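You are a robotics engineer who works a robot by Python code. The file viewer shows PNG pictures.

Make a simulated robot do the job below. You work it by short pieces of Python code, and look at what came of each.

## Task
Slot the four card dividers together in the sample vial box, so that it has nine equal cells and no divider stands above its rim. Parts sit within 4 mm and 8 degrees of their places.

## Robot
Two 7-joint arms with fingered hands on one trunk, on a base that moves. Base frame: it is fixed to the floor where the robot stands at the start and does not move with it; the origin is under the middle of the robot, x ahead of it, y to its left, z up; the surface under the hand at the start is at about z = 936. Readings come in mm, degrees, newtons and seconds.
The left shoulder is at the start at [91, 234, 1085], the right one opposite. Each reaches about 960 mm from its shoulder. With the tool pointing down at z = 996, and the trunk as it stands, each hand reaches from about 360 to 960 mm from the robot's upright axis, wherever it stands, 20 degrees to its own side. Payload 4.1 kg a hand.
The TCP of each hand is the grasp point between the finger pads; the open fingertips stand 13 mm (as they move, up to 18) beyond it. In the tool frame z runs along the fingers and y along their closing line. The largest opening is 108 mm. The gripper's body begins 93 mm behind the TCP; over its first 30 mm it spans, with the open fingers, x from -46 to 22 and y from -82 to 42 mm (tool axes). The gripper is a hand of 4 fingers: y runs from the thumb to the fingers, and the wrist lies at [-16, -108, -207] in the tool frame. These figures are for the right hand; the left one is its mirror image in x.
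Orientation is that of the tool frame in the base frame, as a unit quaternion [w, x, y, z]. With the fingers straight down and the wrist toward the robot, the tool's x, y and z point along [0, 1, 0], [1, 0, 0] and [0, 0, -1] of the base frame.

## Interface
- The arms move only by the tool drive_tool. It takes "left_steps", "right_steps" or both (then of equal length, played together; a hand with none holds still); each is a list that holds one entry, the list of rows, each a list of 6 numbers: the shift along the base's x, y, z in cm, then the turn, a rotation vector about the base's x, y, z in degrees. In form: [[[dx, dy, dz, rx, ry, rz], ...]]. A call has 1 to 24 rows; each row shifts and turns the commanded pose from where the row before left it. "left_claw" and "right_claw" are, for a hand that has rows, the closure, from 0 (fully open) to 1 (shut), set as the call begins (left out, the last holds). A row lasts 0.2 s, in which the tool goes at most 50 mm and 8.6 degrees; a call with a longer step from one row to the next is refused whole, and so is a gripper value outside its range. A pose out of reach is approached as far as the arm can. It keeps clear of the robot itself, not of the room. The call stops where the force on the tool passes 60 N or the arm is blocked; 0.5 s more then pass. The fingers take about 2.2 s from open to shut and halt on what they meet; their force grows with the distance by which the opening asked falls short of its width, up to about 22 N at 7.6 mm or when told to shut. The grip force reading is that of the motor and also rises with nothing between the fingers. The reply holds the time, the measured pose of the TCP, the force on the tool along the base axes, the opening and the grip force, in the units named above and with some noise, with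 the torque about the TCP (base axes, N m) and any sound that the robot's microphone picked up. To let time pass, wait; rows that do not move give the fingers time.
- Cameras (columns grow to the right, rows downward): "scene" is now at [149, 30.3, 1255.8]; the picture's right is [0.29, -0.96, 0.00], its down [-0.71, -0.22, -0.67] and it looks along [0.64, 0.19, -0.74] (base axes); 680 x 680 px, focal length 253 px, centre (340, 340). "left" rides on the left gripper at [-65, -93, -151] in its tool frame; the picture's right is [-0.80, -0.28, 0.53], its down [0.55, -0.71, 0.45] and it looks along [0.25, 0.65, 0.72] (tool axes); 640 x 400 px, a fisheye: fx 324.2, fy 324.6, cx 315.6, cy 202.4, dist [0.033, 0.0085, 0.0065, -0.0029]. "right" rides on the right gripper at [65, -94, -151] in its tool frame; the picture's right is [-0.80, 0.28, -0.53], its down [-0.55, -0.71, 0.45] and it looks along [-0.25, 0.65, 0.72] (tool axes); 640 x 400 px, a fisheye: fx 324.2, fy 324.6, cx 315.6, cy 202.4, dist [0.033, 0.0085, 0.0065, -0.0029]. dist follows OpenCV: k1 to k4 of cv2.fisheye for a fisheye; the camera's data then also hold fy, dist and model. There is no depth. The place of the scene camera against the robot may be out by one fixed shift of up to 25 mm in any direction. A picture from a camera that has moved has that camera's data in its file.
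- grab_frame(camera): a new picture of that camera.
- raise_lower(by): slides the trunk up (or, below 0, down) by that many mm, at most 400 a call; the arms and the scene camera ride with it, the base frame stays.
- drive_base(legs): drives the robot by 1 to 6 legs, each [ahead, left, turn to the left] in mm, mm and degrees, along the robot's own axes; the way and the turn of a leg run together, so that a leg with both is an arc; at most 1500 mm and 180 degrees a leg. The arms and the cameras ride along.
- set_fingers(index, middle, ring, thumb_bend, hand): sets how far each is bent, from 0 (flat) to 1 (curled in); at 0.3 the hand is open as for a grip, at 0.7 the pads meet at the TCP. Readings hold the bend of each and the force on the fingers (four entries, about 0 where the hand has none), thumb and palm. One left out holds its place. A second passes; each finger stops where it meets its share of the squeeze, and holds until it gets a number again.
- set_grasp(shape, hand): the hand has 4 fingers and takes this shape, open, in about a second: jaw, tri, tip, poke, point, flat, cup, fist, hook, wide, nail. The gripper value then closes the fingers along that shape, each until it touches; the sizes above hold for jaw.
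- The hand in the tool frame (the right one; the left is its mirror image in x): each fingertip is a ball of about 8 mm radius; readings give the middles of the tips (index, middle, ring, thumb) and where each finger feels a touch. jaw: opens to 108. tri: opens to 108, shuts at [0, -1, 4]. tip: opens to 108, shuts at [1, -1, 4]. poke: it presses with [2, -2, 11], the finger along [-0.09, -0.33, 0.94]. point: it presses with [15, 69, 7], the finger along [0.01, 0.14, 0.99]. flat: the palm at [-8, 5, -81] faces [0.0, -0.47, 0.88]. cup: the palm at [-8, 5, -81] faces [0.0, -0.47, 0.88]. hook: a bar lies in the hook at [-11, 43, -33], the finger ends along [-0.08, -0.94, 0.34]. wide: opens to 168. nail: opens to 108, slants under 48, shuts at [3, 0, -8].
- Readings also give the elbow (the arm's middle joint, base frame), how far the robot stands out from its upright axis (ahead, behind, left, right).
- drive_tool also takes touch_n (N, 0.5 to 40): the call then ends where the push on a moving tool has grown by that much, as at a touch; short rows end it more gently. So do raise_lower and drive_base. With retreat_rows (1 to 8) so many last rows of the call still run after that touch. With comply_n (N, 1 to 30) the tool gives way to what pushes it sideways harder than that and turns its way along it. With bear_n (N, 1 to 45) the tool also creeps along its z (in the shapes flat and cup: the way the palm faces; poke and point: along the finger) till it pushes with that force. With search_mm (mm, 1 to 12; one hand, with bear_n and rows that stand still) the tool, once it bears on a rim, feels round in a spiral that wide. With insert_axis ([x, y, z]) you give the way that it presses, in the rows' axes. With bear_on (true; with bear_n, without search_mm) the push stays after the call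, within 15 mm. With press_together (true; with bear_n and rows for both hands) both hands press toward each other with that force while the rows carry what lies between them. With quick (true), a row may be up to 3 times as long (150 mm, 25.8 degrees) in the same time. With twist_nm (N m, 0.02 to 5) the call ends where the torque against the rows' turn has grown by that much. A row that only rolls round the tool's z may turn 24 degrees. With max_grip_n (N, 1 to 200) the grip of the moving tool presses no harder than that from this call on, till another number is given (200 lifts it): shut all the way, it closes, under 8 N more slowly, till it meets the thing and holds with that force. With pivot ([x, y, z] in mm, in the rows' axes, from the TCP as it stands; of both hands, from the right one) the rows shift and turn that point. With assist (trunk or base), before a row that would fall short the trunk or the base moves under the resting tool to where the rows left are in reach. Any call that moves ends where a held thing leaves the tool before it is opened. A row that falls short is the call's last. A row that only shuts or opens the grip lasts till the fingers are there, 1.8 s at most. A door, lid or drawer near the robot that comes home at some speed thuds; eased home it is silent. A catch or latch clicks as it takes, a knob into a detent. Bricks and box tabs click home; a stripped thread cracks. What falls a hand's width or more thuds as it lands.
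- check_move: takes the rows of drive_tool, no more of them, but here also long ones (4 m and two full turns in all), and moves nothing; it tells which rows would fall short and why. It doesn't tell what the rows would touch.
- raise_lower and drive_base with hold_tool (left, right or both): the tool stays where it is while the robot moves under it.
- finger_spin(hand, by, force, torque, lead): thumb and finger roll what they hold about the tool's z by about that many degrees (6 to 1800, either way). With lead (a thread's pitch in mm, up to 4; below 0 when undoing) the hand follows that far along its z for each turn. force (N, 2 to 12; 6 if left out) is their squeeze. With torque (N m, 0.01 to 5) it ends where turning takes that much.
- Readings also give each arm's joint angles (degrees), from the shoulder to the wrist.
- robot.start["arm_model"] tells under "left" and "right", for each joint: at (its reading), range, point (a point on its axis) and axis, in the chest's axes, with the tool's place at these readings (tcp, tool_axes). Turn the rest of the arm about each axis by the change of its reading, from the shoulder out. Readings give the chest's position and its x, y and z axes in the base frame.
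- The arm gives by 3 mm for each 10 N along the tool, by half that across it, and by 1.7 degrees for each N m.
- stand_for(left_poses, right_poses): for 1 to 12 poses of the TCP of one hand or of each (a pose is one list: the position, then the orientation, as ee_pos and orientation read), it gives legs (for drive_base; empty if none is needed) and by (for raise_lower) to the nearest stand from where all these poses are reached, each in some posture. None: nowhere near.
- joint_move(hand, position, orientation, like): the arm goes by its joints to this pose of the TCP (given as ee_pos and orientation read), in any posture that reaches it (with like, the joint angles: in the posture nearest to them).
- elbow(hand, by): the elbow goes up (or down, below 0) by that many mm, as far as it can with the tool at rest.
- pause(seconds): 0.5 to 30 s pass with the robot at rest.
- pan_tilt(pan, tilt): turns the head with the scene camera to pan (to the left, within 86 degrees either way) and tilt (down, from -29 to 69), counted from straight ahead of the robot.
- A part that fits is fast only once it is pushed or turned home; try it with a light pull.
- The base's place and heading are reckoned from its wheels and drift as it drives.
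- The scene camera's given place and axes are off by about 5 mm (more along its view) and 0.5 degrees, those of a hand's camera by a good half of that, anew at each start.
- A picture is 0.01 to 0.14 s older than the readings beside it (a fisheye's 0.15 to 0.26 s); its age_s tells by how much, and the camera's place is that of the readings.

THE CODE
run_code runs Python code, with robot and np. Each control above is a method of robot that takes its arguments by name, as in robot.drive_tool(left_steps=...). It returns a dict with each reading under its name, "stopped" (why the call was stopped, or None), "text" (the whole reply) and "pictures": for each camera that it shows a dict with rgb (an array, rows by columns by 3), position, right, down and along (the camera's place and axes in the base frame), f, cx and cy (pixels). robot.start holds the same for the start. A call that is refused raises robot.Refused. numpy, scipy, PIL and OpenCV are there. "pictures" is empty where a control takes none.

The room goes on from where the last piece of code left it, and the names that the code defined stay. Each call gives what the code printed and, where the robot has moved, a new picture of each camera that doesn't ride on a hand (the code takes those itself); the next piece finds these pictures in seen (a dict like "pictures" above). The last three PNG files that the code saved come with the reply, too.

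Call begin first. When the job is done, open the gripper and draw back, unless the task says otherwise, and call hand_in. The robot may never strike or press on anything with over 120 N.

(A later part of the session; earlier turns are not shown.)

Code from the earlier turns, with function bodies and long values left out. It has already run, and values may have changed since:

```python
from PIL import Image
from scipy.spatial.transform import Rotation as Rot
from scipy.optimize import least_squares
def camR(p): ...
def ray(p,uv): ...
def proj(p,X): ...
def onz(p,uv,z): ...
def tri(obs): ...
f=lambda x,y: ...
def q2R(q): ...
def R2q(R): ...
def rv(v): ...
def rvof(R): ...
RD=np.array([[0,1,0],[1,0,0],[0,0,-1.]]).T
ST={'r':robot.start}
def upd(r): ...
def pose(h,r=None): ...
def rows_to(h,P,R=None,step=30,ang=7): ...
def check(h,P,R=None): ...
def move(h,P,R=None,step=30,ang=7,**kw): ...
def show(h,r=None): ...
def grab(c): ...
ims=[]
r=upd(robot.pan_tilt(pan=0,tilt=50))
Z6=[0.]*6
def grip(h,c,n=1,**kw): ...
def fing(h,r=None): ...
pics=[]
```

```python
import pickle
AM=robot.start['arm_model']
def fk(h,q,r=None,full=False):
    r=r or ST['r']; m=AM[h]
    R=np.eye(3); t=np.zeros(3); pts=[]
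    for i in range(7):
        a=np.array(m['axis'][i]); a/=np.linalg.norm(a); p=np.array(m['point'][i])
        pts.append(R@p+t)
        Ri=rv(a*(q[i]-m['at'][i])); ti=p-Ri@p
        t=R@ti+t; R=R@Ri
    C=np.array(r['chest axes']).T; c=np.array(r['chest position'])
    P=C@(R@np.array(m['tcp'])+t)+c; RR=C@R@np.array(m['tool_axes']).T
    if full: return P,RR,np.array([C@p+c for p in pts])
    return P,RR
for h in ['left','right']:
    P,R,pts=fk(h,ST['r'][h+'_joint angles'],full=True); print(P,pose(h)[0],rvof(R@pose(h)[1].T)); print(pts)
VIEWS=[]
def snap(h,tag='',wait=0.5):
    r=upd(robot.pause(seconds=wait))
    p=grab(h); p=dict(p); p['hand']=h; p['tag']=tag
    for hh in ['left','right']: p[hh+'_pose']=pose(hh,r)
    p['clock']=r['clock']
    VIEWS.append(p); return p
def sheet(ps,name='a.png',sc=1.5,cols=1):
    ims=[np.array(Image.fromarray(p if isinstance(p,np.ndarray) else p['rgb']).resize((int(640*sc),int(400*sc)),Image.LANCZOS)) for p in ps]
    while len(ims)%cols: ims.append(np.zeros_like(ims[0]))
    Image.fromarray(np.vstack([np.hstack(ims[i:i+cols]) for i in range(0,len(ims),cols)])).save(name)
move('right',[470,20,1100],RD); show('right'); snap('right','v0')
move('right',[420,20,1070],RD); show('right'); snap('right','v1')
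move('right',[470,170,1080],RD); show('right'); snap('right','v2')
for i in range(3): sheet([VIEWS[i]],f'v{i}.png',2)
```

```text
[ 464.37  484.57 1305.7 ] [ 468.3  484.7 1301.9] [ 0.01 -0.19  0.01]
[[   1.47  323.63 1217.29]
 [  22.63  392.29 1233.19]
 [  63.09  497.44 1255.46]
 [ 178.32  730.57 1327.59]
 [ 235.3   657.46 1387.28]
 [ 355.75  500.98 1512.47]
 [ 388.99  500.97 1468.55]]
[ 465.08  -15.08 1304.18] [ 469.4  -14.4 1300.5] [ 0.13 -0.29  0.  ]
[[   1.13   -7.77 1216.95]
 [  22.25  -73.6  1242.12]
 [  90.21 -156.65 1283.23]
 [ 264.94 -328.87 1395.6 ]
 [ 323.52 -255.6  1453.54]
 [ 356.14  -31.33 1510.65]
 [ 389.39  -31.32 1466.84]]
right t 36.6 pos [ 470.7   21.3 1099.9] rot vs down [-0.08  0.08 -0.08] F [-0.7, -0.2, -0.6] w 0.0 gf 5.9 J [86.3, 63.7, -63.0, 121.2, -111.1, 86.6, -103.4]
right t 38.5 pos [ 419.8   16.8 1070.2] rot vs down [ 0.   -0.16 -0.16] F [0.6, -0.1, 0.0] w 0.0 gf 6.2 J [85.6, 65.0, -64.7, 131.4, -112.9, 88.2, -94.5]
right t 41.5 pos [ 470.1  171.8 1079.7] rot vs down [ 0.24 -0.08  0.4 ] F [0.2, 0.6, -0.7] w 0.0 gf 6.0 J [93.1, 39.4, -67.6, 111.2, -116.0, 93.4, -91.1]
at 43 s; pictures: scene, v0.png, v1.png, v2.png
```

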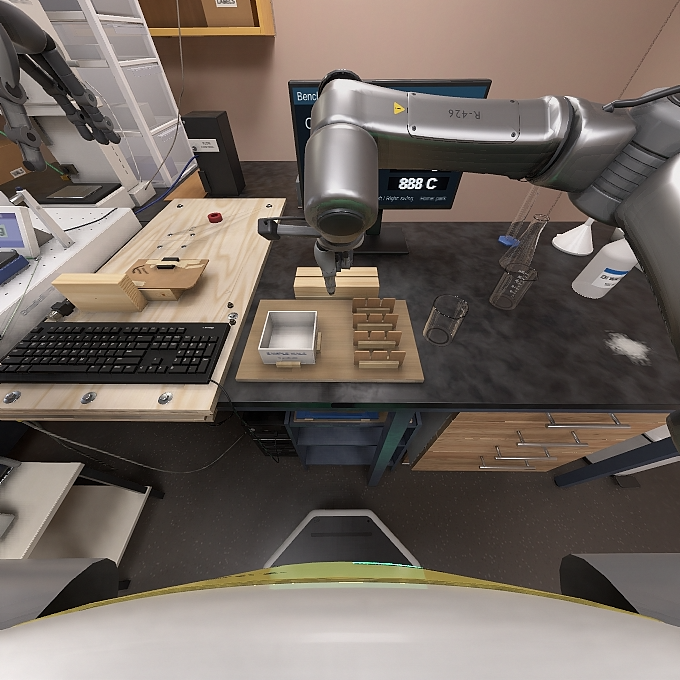

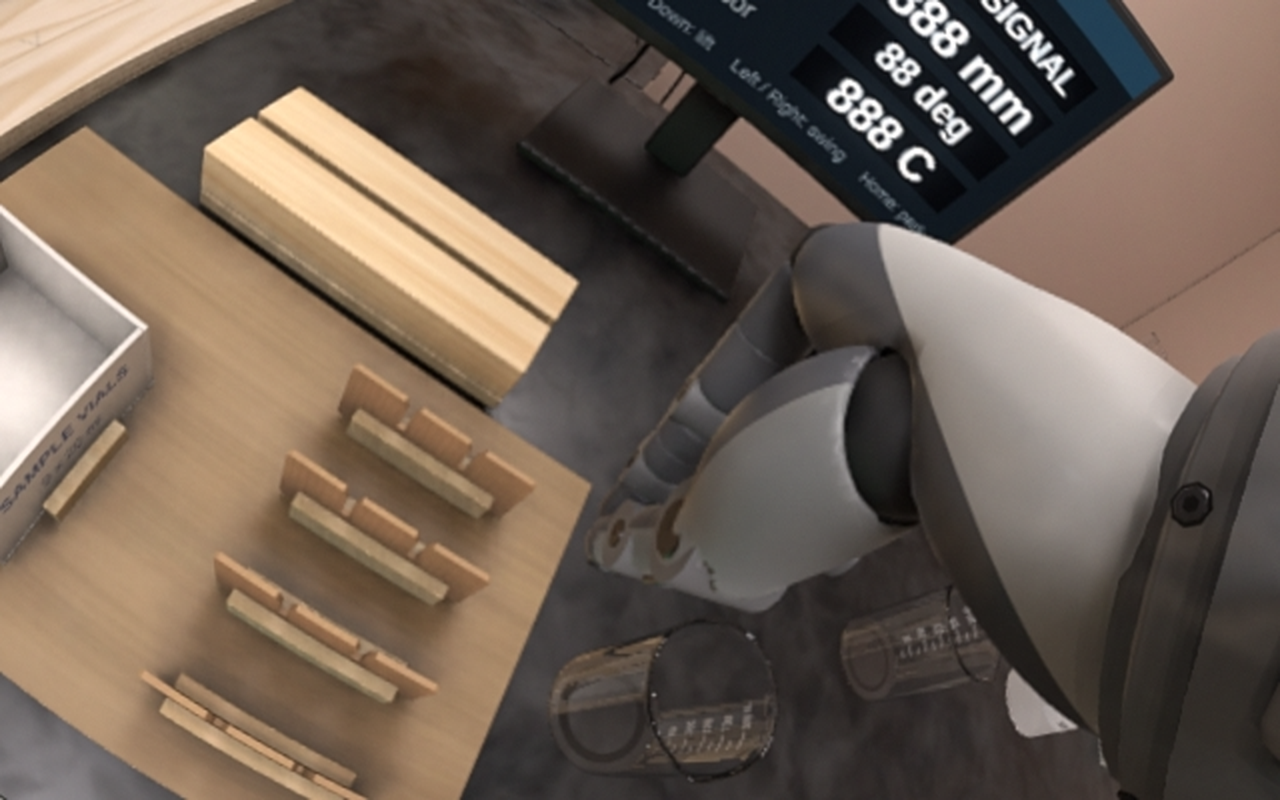

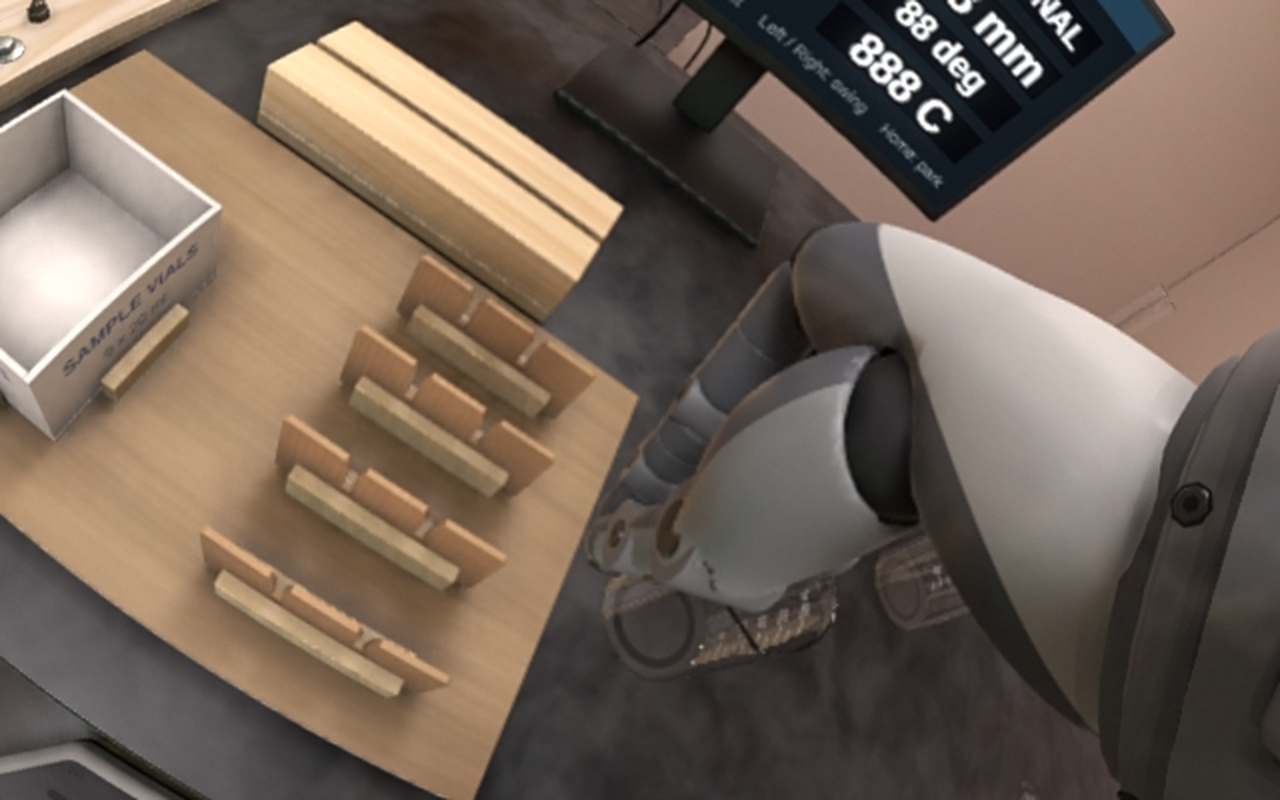

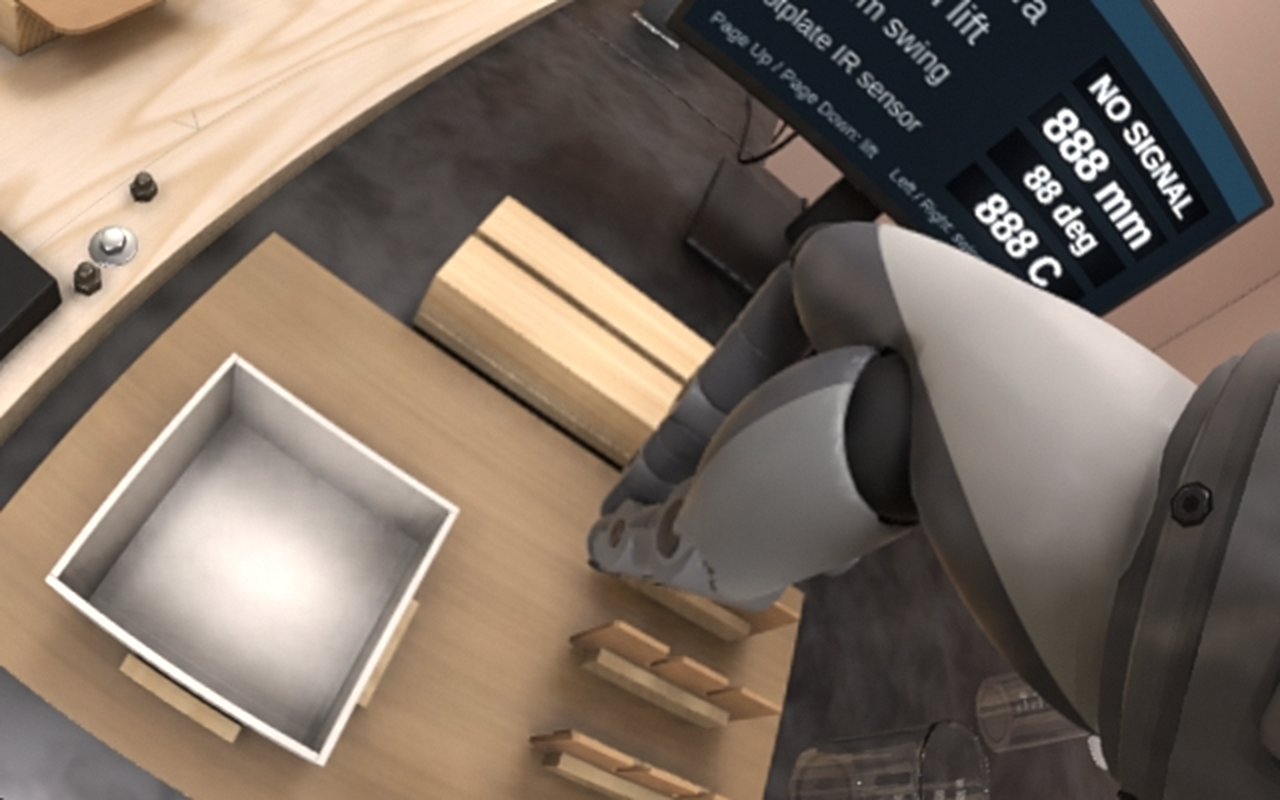

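```python
def goto(h,P,R=None,tol=0.7,atol=0.3,n=3,**kw):
    P=np.array(P,float)
    if R is None: R=pose(h)[1]
    for i in range(n):
        r=move(h,P,R,**kw)
        if r['stopped']: break
        p,Rm=pose(h)
        if np.linalg.norm(p-P)<tol and np.linalg.norm(rvof(R@Rm.T))<atol: break
    return r
def safe(h,P,R):
    t=check(h,P,R)
    ok=t.startswith('every row is in reach')
    if not ok: print('NOT OK',P,t)
    return ok
plan=[([440,200,1070],[0,0,0]),([470,230,1100],[0,0,25]),([440,130,1080],[0,0,30]),([470,120,1100],[0,20,0]),([480,60,1080],[0,15,25]),([480,60,1090],[20,0,0]),([430,150,1090],[20,0,-10]),([450,120,1100],[0,0,-35]),([400,20,1080],[0,0,-30]),([380,40,1060],[0,-20,0]),([400,180,1070],[0,-20,0])]
for P,w in plan:
    R=rv(w)@RD
    if safe('right',P,R):
        r=move('right',P,R); show('right'); snap('right')
        if r['stopped']: break
sheet(VIEWS[3:9],'a.png',1.2,2); sheet(VIEWS[9:],'b.png',1.2,2)
```

```text
right t 46.4 pos [ 437.6  201.8 1070.4] rot vs down [0.32 0.   0.  ] F [-0.7, -0.4, 0.2] w 0.0 gf 6.6 J [94.4, 34.2, -68.3, 112.9, -116.4, 96.8, -84.4]
right t 49.0 pos [ 472.4  227.6 1102.1] rot vs down [-0.08 -0.08 24.91] F [0.4, 0.1, 0.3] w 0.0 gf 6.2 J [93.5, 37.5, -65.4, 105.7, -112.1, 79.9, -115.5]
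right t 51.6 pos [ 438.9  129.6 1078.8] rot vs down [ 0.25 -0.25 29.9 ] F [-0.6, -1.3, -0.1] w 0.0 gf 6.3 J [86.3, 53.3, -63.8, 120.5, -110.3, 74.4, -120.9]
right t 55.2 pos [ 470.6  119.1 1098.8] rot vs down [-0.16 20.2   0.16] F [0.0, 0.0, 0.1] w 0.0 gf 5.5 J [91.8, 46.2, -66.8, 99.4, -95.2, 92.0, -108.2]
right t 57.9 pos [ 478.3   60.8 1079.8] rot vs down [ 0.16 14.91 25.23] F [0.0, 0.3, 0.7] w 0.0 gf 6.0 J [82.2, 57.8, -62.2, 105.2, -94.6, 78.5, -138.5]
right t 60.8 pos [ 480.5   60.3 1091.1] rot vs down [20.28  0.08 -0.16] F [-0.1, 0.2, 0.4] w 0.0 gf 6.0 J [76.1, 65.9, -56.2, 121.2, -111.5, 70.5, -97.5]
right t 63.4 pos [ 429.   151.9 1090.3] rot vs down [ 19.4   -0.33 -10.02] F [0.3, -0.8, 0.0] w 0.0 gf 5.6 J [85.3, 48.0, -59.2, 125.9, -117.6, 90.9, -70.1]
right t 66.1 pos [ 448.9  119.7 1100.9] rot vs down [  0.08   0.25 -35.23] F [0.8, -1.0, -0.3] w 0.0 gf 6.1 J [103.4, 39.8, -77.8, 109.9, -102.9, 105.5, -57.2]
right t 68.8 pos [ 401.2   19.1 1079.5] rot vs down [  0.33   0.16 -29.84] F [0.5, -0.3, -1.1] w 0.0 gf 5.4 J [106.0, 56.8, -86.0, 129.4, -103.2, 95.6, -56.8]
NOT OK [380, 40, 1060] right hand would fall short: row 5 (row 5: joint 4 at its end (1 is at the shoulder); short by 7.0 mm and 7.0 degrees; the last pose is in reach with the trunk moved by -150.0 mm; with assist the robot looks for a place from which the rows are in reach)
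right fingertips at the last pose, as now bent (base frame): [[386.0, 43.0, 1057.0], [356.0, 32.0, 1117.0], [350.0, 14.0, 1122.0], [374.0, 42.0, 1053.0]]
right t 71.8 pos [ 399.2  181.9 1069.2] rot vs down [ -0.49 -20.2    0.16] F [-0.8, 0.3, 0.4] w 0.0 gf 5.9 J [112.4, 29.6, -88.0, 130.6, -125.3, 98.9, -54.0]
at 73 s; pictures: scene, a.png, b.png
```

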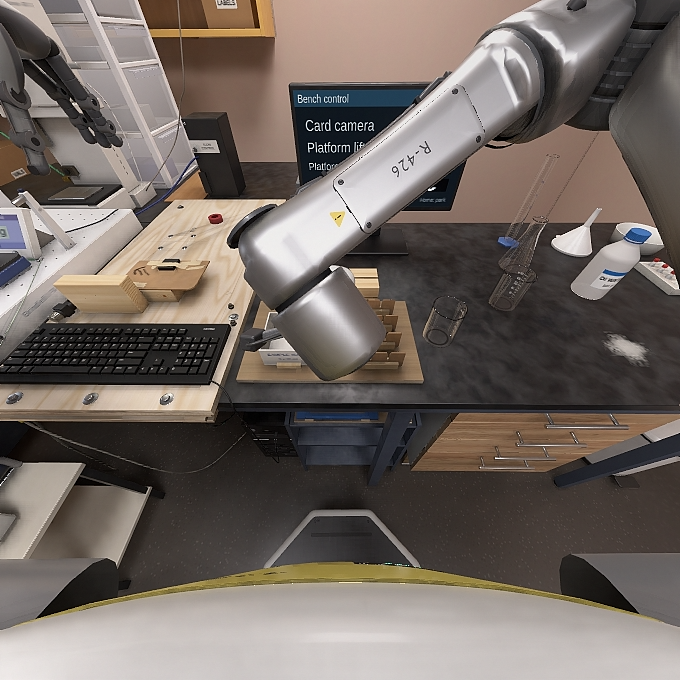

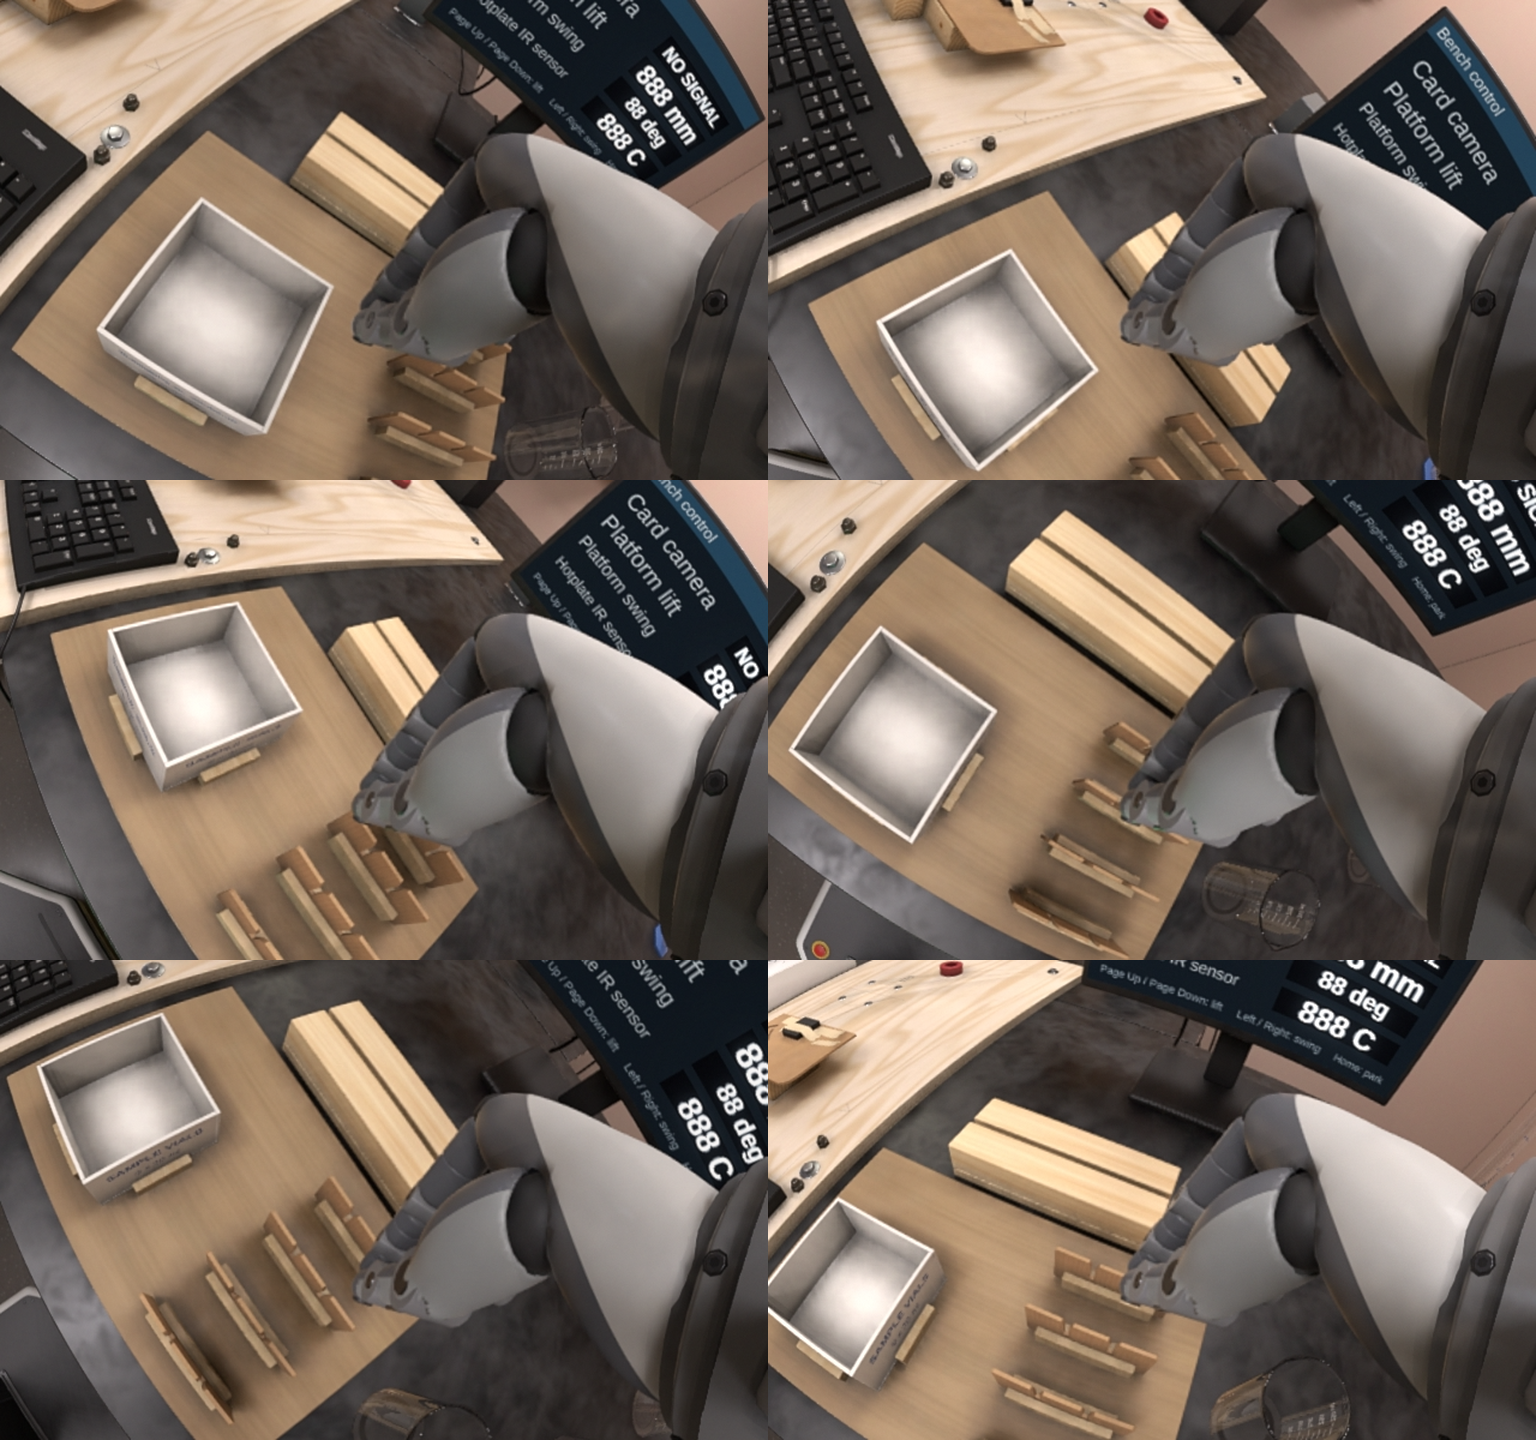

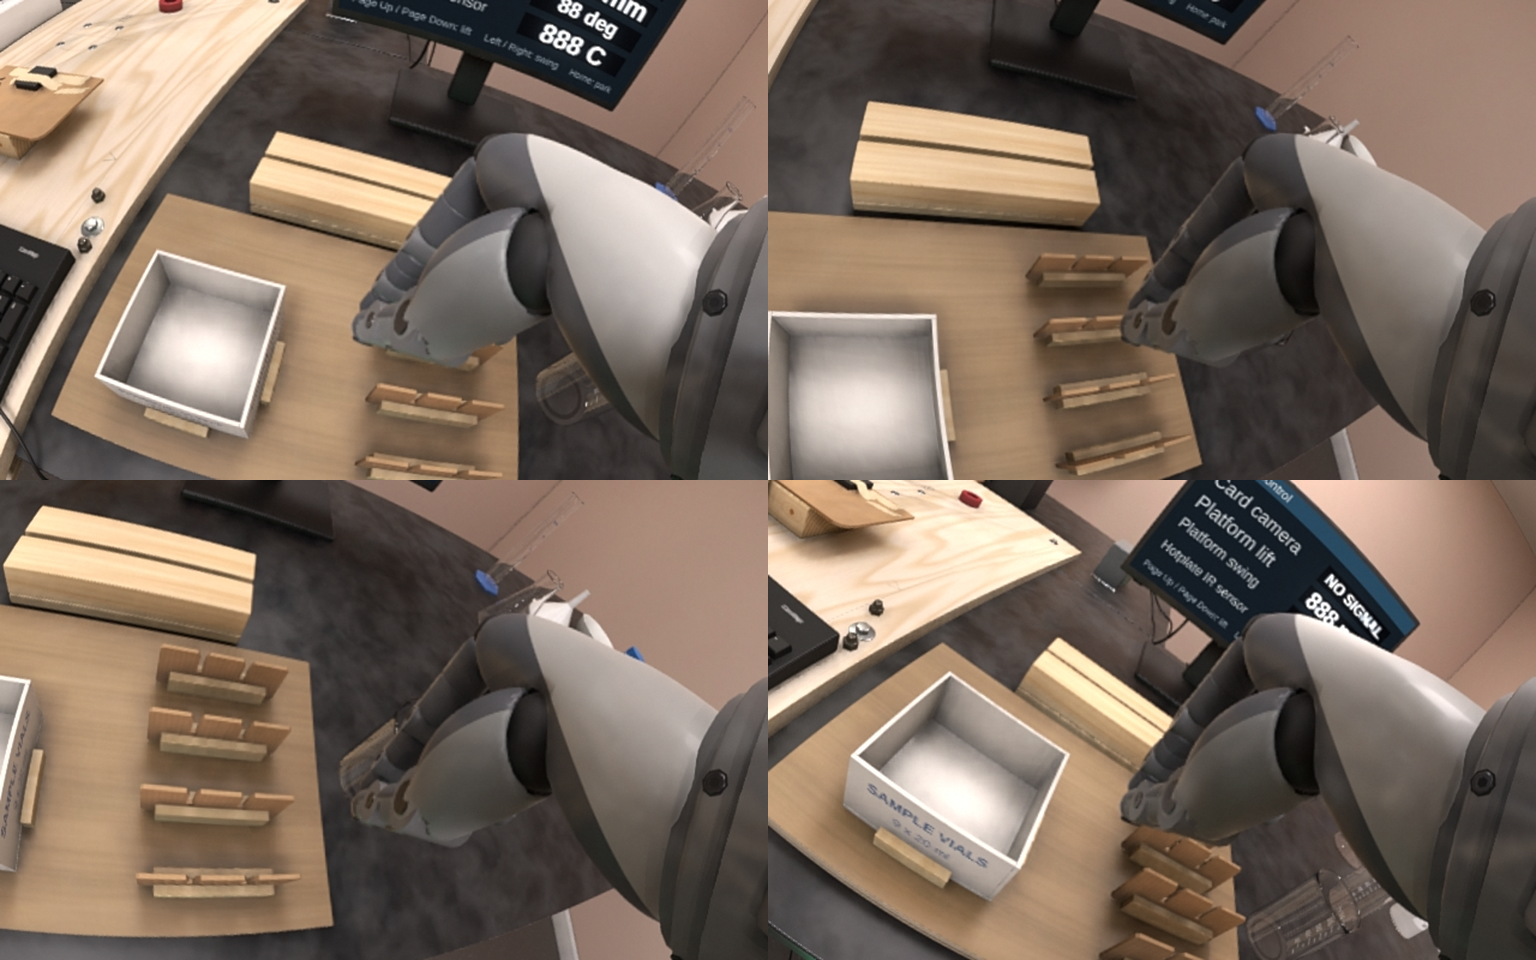

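```python
move('right',[430,100,1160],RD); move('right',[430,-80,1220],RD); show('right')
upd(robot.set_grasp(shape='tip',hand='left')); grip('left',1.0,max_grip_n=5); fing('left')
move('left',[460,400,1200],RD); show('left')
n0=len(VIEWS)
plan=[([460,370,1100],[0,0,0]),([440,330,1080],[0,0,0]),([470,300,1100],[0,0,-25]),([440,380,1090],[0,0,-30]),([470,370,1110],[0,20,0]),([450,370,1100],[-20,0,0]),([450,360,1100],[0,0,30]),([420,330,1080],[0,-15,0]),([420,200,1070],[0,0,0]),([420,170,1070],[0,0,20]),([470,220,1080],[0,0,-30]),([470,300,1100],[0,0,-55])]
for P,w in plan:
    R=rv(w)@RD
    if safe('left',P,R):
        r=move('left',P,R); show('left'); snap('left')
        if r['stopped']: break
sheet(VIEWS[n0:n0+6],'a.png',1.2,2); sheet(VIEWS[n0+6:],'b.png',1.2,2)
```

```text
right t 79.2 pos [ 429.  -79. 1218.] rot vs down [ 0.16 -0.16 -0.16] F [0.2, -1.7, -0.6] w 0.0 gf 6.1 J [108.4, 87.6, -77.2, 121.6, -90.1, 77.8, -119.8]
left tip w 0.1 gf 4.7 bend [0.7, 0.96, 0.98, 0.7] tips [[-2.9, 3.0, 4.1], [9.2, -4.4, -56.4], [27.0, -7.2, -63.1], [-1.3, -9.4, 4.7]] ff [0.0, 0.0, 0.1, 0.0, 0.0, 0.0]
left t 87.5 pos [ 459.1  400.7 1203.8] rot vs down [-0.08 -0.08  0.  ] F [0.0, 0.2, 0.3] w 0.1 gf 5.2 J [71.4, 77.4, -37.5, 139.6, 79.0, -95.7, 76.3]
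left t 89.1 pos [ 460.5  368.7 1096.3] rot vs down [-0.24  0.24 -0.08] F [-0.3, 0.2, 0.0] w 0.1 gf 5.0 J [54.3, 62.9, -35.8, 144.4, 59.0, -103.5, 78.7]
NOT OK [440, 330, 1080] left hand would fall short: row 1, 2 (row 1: joint 4, 6 at its end (1 is at the shoulder); short by 12.0 mm and 0.0 degrees; another posture of the arm reaches the last pose; with assist the robot looks for a place from which the rows are in reach)
left fingertips at the last pose, as now bent (base frame): [[445.0, 328.0, 1077.0], [437.0, 340.0, 1143.0], [435.0, 357.0, 1150.0], [433.0, 329.0, 1078.0]]
left t 91.8 pos [ 469.4  299.  1101.8] rot vs down [  0.16   0.   -25.07] F [0.6, 0.1, -0.1] w 0.1 gf 4.4 J [57.8, 57.0, -37.3, 139.8, 63.0, -92.9, 58.5]
left t 94.2 pos [ 441.4  380.4 1087.5] rot vs down [  0.16  -0.33 -30.  ] F [0.6, 0.5, 0.1] w 0.1 gf 5.0 J [43.7, 71.3, -25.5, 143.9, 70.4, -81.5, 45.9]
left t 97.3 pos [ 469.   370.3 1111.3] rot vs down [ 0.   20.04  0.16] F [-0.3, -0.6, 0.1] w 0.1 gf 5.0 J [67.8, 64.9, -43.1, 129.2, 83.9, -101.7, 75.3]
STOPPED: stopped in row 5 (left hand): the arm was blocked (forearm on something outside); the commanded pose is now the measured one
left t 101.1 pos [ 453.3  372.4 1109.8] rot vs down [-19.54  -0.98  -0.33] F [0.3, 1.1, -0.7] w 0.1 gf 4.9 J [35.7, 42.3, -4.3, 144.0, 57.5, -111.2, 66.9]
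Traceback (most recent call last):
  File "code9", line 12, in <module>
    sheet(VIEWS[n0:n0+6],'a.png',1.2,2); sheet(VIEWS[n0+6:],'b.png',1.2,2)
                                         ~~~~~^^^^^^^^^^^^^^^^^^^^^^^^^^^^
  File "code7", line 28, in sheet
    Image.fromarray(np.vstack([np.hstack(ims[i:i+cols]) for i in range(0,len(ims),cols)])).save(name)
                    ~~~~~~~~~^^^^^^^^^^^^^^^^^^^^^^^^^^^^^^^^^^^^^^^^^^^^^^^^^^^^^^^^^^^^
ValueError: need at least one array to concatenate
at 102 s; hardest press of base, trunk or arm so far: 34 N; pictures: scene, a.png
```

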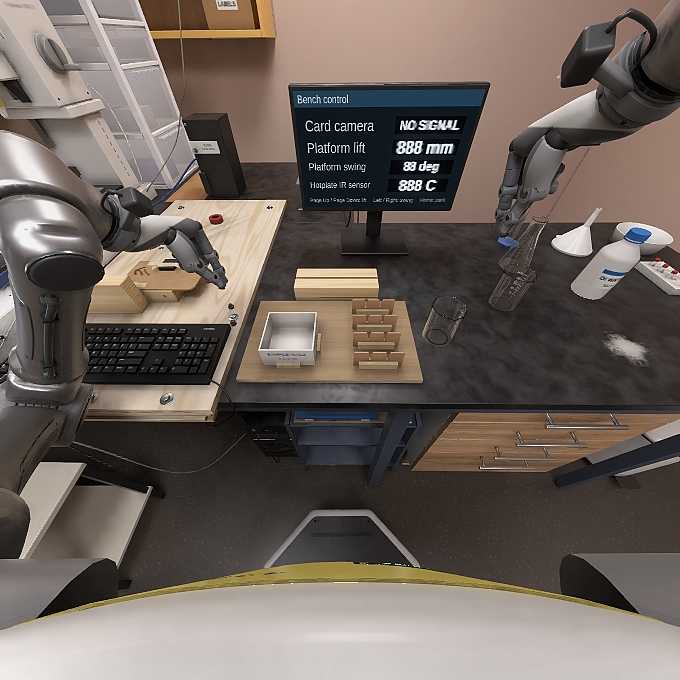

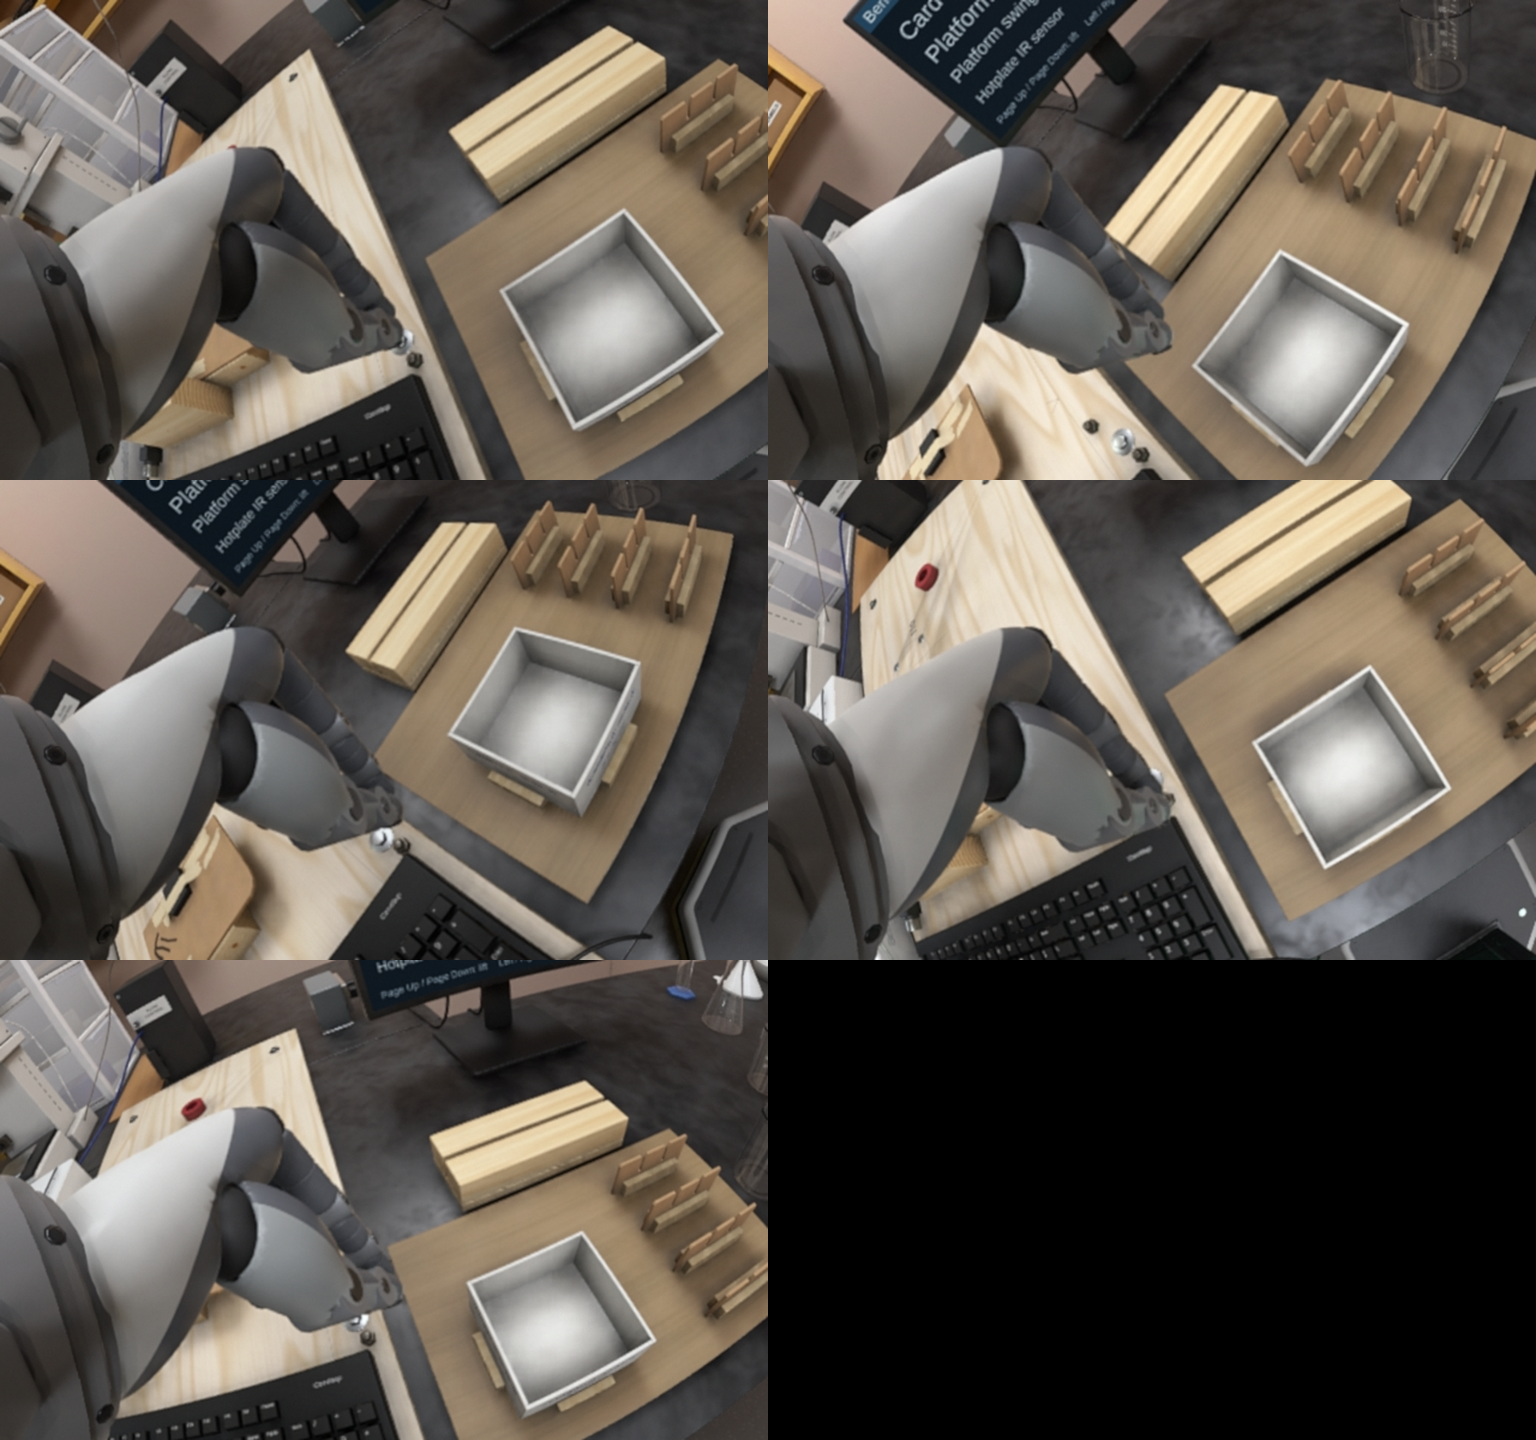

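```python
print(ST['r']['left_elbow'])
print(fk('left',ST['r']['left_joint angles'],full=True)[2])
upd(robot.pan_tilt(pan=50,tilt=50)); p=grab('scene'); Image.fromarray(p['rgb']).resize((1360,1360),Image.LANCZOS).save('a.png')
```

```text
[240.4, 626.7, 1017.2]
[[  -0.2   322.14 1217.14]
 [  12.47  394.51 1221.26]
 [  73.35  466.12 1155.28]
 [ 241.49  626.06 1017.53]
 [ 278.3   563.94 1100.85]
 [ 338.18  455.87 1299.33]
 [ 372.14  441.29 1258.48]]
at 106 s; hardest press of base, trunk or arm so far: 34 N; pictures: scene, a.png
```

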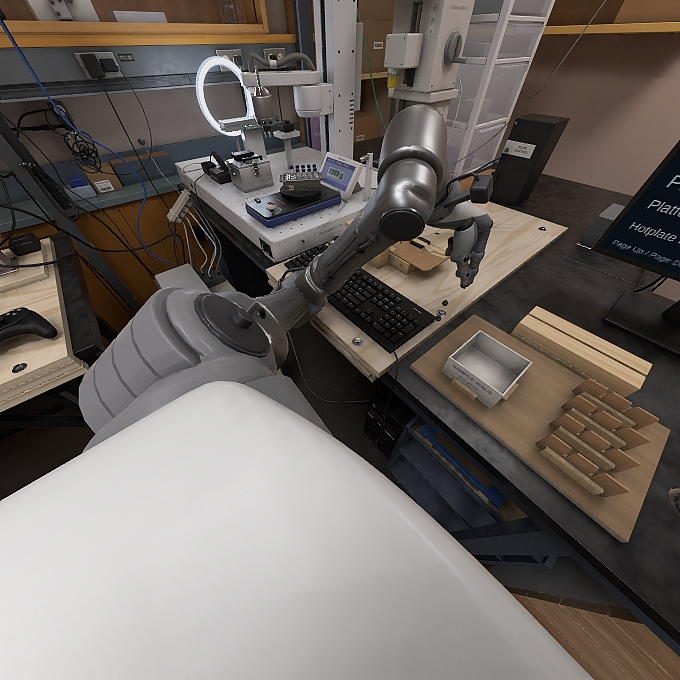

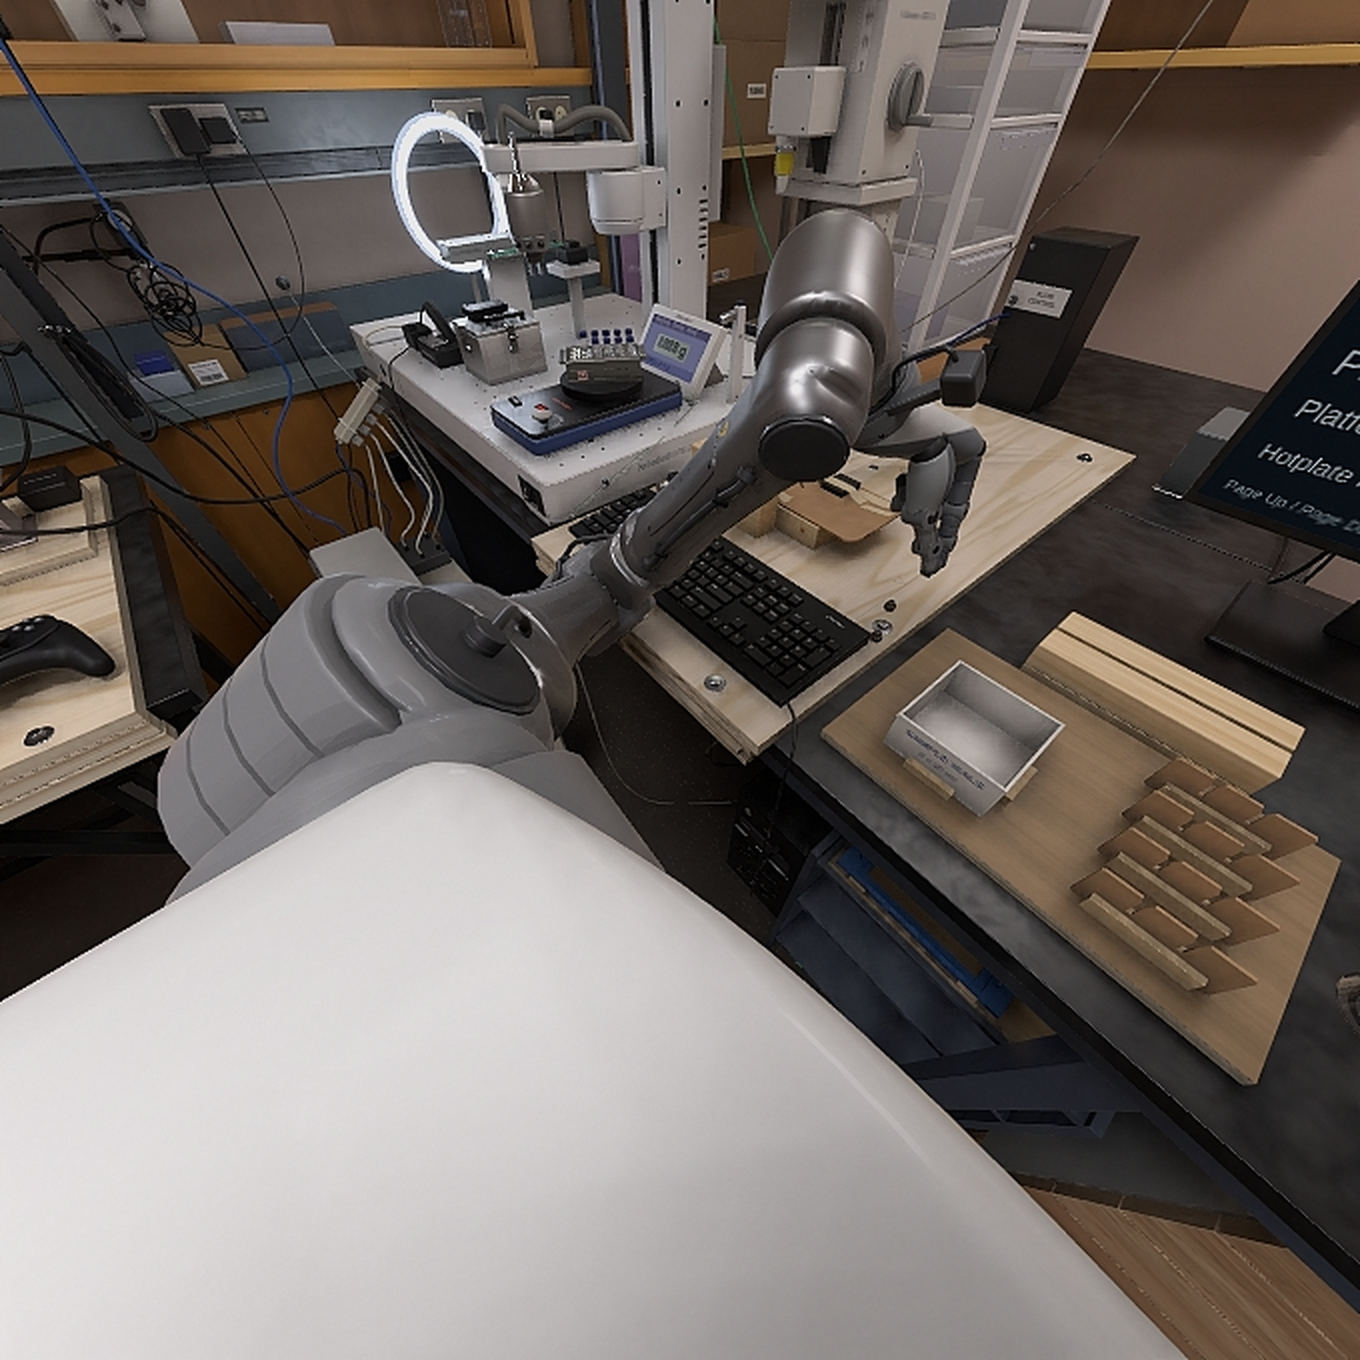

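```python
r=upd(robot.raise_lower(by=70)); show('left'); print(r['left_elbow'])
r=upd(robot.drive_base(legs=[[-90,0,0]])); show('left'); print(r['left_elbow'],r['robot x, y, heading'])
r=move('left',[470,372,1200],RD); show('left'); print(r['left_elbow'])
r=upd(robot.elbow(hand='left',by=150)); show('left'); print(r['left_elbow'])
r=upd(robot.pan_tilt(pan=0,tilt=45))
print(r['text'])
```

```text
left t 109.5 pos [ 454.1  374.5 1179.2] rot vs down [-19.46  -0.9   -0.49] F [-0.2, -0.2, -0.4] w 0.1 gf 5.0 J [35.5, 42.0, -4.5, 144.2, 57.2, -111.3, 66.7]
[237.7, 627.1, 1087.1]
left t 111.4 pos [ 365.   374.  1178.3] rot vs down [-19.3   -1.06  -0.33] F [-0.3, 0.1, 0.6] w 0.1 gf 5.1 J [35.6, 42.0, -4.6, 144.2, 57.0, -111.2, 66.6]
[151.3, 629.5, 1085.2] [-161.2, 160.1, -0.2]
left t 113.0 pos [ 466.7  371.9 1202.1] rot vs down [ 0.   -0.16  0.08] F [-0.2, -0.3, 0.8] w 0.1 gf 5.3 J [60.4, 56.5, -36.5, 125.4, 56.7, -100.8, 66.1]
[208.6, 653.9, 1243.4]
left t 114.6 pos [ 469.3  371.7 1199.3] rot vs down [ 0.08 -0.08  0.08] F [-0.1, -0.2, -0.6] w 0.1 gf 5.3 J [85.9, 72.5, -73.3, 127.0, 65.0, -75.8, 78.3]
[173.9, 678.3, 1391.2]
clock: 116.3
left_ee_pos: [469.4, 371.8, 1199.4]
left_orientation: [0.0, 0.707, 0.708, 0.001]
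left_wrist_force: [0.0, -1.1, 0.0]
left_wrist_torque: [-0.01, 0.02, 0.0]
left_grip_width: 0.1
left_gripper_force: 5.0
left_shape: tip
left_bend: [0.7, 1.0, 1.0, 0.7]
left_finger forces: [0.1, 0.0, 0.0, 0.0, 0.0, 0.0]
left_fingertips: [[-2.0, 5.1, 3.1], [8.3, -2.8, -60.7], [27.1, -4.7, -68.8], [-0.8, -7.1, 4.4]]
left_joint angles: [85.8, 72.6, -73.2, 127.0, 65.0, -75.8, 78.2]
left_elbow: [173.9, 678.3, 1391.2]
right_ee_pos: [340.0, -78.1, 1288.1]
right_orientation: [0.0, 0.707, 0.707, 0.002]
right_wrist_force: [0.1, -1.0, -0.7]
right_wrist_torque: [-0.03, 0.0, 0.0]
right_grip_width: 0.0
right_gripper_force: 5.9
right_shape: tip
right_bend: [0.69, 1.0, 1.0, 0.7]
right_finger forces: [0.0, 0.0, 0.0, 0.0, 0.0, 0.0]
right_fingertips: [[2.3, 4.8, 5.2], [-9.4, -3.7, -62.4], [-26.8, -4.5, -69.2], [0.3, -7.2, 3.6]]
right_joint angles: [109.5, 87.9, -78.8, 121.8, -90.1, 77.1, -119.7]
right_elbow: [76.3, -390.5, 1477.6]
trunk travel left (down, up): [-795.0, 145.0]
robot x, y, heading: [-160.9, 160.1, -0.2]
stands out: [674.0, 289.0, 593.0, 626.0]
chest position: [-154.6, 158.2, 1290.1]
chest axes: [[1.0, 0.0025, -0.0036], [-0.0025, 1.0, 0.0002], [0.0036, -0.0001, 1.0]]
head pan, tilt: [0.1, 45.0]
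hardest press of base, trunk or arm so far: 34 N
stops so far: 1
at 116 s; hardest press of base, trunk or arm so far: 34 N; pictures: scene
```

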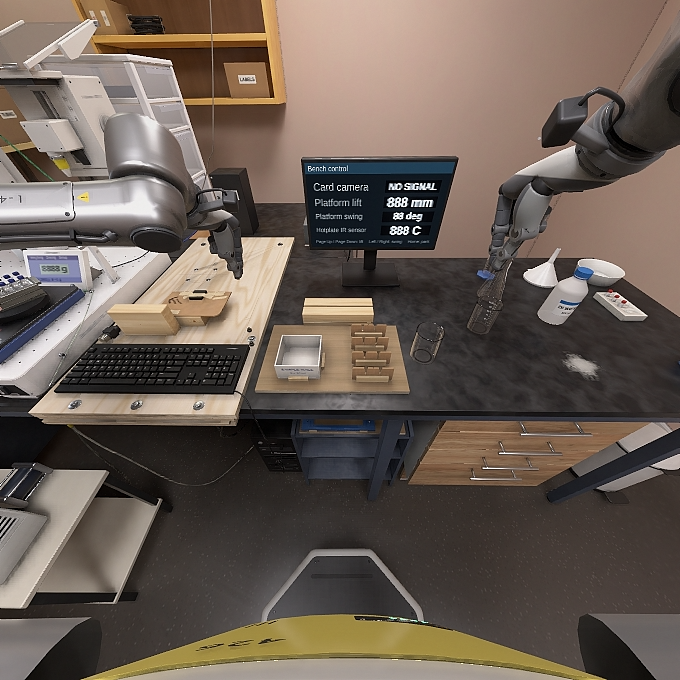

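```python
MOUNT={}
for h in ['left','right']:
    ts=[];Rs=[]
    for p in VIEWS:
        if p['hand']!=h: continue
        P,R=p[h+'_pose']; ts.append(R.T@(p['position']-P)); Rs.append(R.T@camR(p))
    Rm=Rot.from_matrix(Rs).mean().as_matrix()
    MOUNT[h]=(np.mean(ts,0),Rm)
    print(h,np.mean(ts,0),np.std(ts,0),np.std([rvof(R@Rm.T) for R in Rs],0)); print(np.round(Rm.T,4).tolist())
def ik(h,P,R,q0,elb=None,r=None):
    rg=np.array(AM[h]['range'])
    q0=np.clip(np.array(q0,float),rg[:,0]+1,rg[:,1]-1)
    def res(q):
        p,Rr,pts=fk(h,q,r,True)
        mid=rg.mean(1); half=(rg[:,1]-rg[:,0])/2
        marg=np.maximum(0,20-(half-np.abs(q-mid)))
        e=[p-P,5*rvof(Rr@R.T),0.01*(q-q0),0.05*marg]
        if elb is not None: e.append([0.02*(pts[3][2]-elb)])
        return np.concatenate(e)
    s=least_squares(res,q0,bounds=(rg[:,0],rg[:,1]))
    p,Rr,pts=fk(h,s.x,r,True)
    return s.x,np.linalg.norm(p-P),pts[3]
qL=ST['r']['left_joint angles']; qR=ST['r']['right_joint angles']
for h,q,tests in [('right',qR,[([390,80,995],[0,0,0]),([550,80,995],[0,0,0]),([420,265,995],[0,0,0]),([455,265,995],[0,0,0]),([440,265,995],[0,0,90]),([440,150,1150],[45,0,0]),([440,150,1150],[90,0,0]),([440,150,1200],[90,0,0])]),
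                  ('left',qL,[([390,80,995],[0,0,0]),([550,80,995],[0,0,0]),([440,265,995],[0,0,0]),([440,265,995],[0,0,-45]),([440,265,995],[0,0,-90]),([440,180,1150],[-45,0,0]),([440,180,1150],[-90,0,0]),([440,180,1200],[-90,0,0])])]:
    for P,w in tests:
        s=ik(h,np.array(P,float),rv(w)@RD,q,1250); print(h,P,w,np.round(s[0]),round(s[1],1),np.round(s[2]))
```

```text
left [ -64.92  -93.5  -150.7 ] [0.61 0.38 0.78] [0.03 0.06 0.05]
[[-0.7985, -0.2815, 0.5322], [0.548, -0.7059, 0.4488], [0.2494, 0.6499, 0.7179]]
right [  65.78  -94.21 -151.25] [0.73 0.91 0.73] [0.07 0.09 0.07]
[[-0.7979, 0.2826, -0.5324], [-0.5488, -0.7061, 0.4475], [-0.2495, 0.6492, 0.7185]]
right [390, 80, 995] [0, 0, 0] [  71.   47.  -71.  117. -136.   85.  -95.] 0.0 [ 264. -265. 1253.]
right [550, 80, 995] [0, 0, 0] [  73.   41.  -69.   84. -130.   69. -116.] 0.0 [ 284. -225. 1253.]
right [420, 265, 995] [0, 0, 0] [  81.   20.  -74.   92. -135.   87.  -92.] 0.0 [ 313.  -81. 1253.]
right [455, 265, 995] [0, 0, 0] [  81.   20.  -73.   86. -135.   83.  -97.] 0.0 [ 314.  -79. 1253.]
right [440, 265, 995] [0, 0, 90] [ 106.   27. -119.   91.  -90.    7. -172.] 40.3 [ 304.  -81. 1414.]
right [440, 150, 1150] [45, 0, 0] [  64.   55.  -52.  112. -120.   50.  -91.] 0.0 [ 225. -321. 1252.]
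right [440, 150, 1150] [90, 0, 0] [  64.   60.  -85.  105.  -84.  -24. -107.] 0.0 [ 206. -342. 1247.]
right [440, 150, 1200] [90, 0, 0] [  51.   58.  -49.  114. -149.   10.  -45.] 0.0 [ 178. -354. 1197.]
left [390, 80, 995] [0, 0, 0] [ 80.  25. -90. 117.  40. -90. 113.] 0.0 [ 309.  434. 1250.]
left [550, 80, 995] [0, 0, 0] [ 81.  22. -86.  87.  45. -73.  92.] 0.0 [ 311.  409. 1250.]
left [440, 265, 995] [0, 0, 0] [ 69.  51. -85. 125.  34. -79.  97.] 0.0 [ 244.  608. 1250.]
left [440, 265, 995] [0, 0, -45] [ 65.  59. -78. 121.  50. -48.  43.] 0.0 [ 211.  650. 1251.]
left [440, 265, 995] [0, 0, -90] [ 66.  54. -67. 106. 100. -54. -33.] 0.0 [ 229.  628. 1248.]
left [440, 180, 1150] [-45, 0, 0] [ 63.  59. -66. 129.  37. -50. 114.] 0.0 [ 207.  654. 1249.]
left [440, 180, 1150] [-90, 0, 0] [ 32.  48. -50. 113. -15.  -6. 159.] 0.1 [ 121.  643. 1078.]
left [440, 180, 1200] [-90, 0, 0] [ 38.  52. -52. 117. -13. -10. 164.] 0.0 [ 142.  658. 1120.]
at 116 s; hardest press of base, trunk or arm so far: 34 N; pictures: none, as the robot has not moved
```

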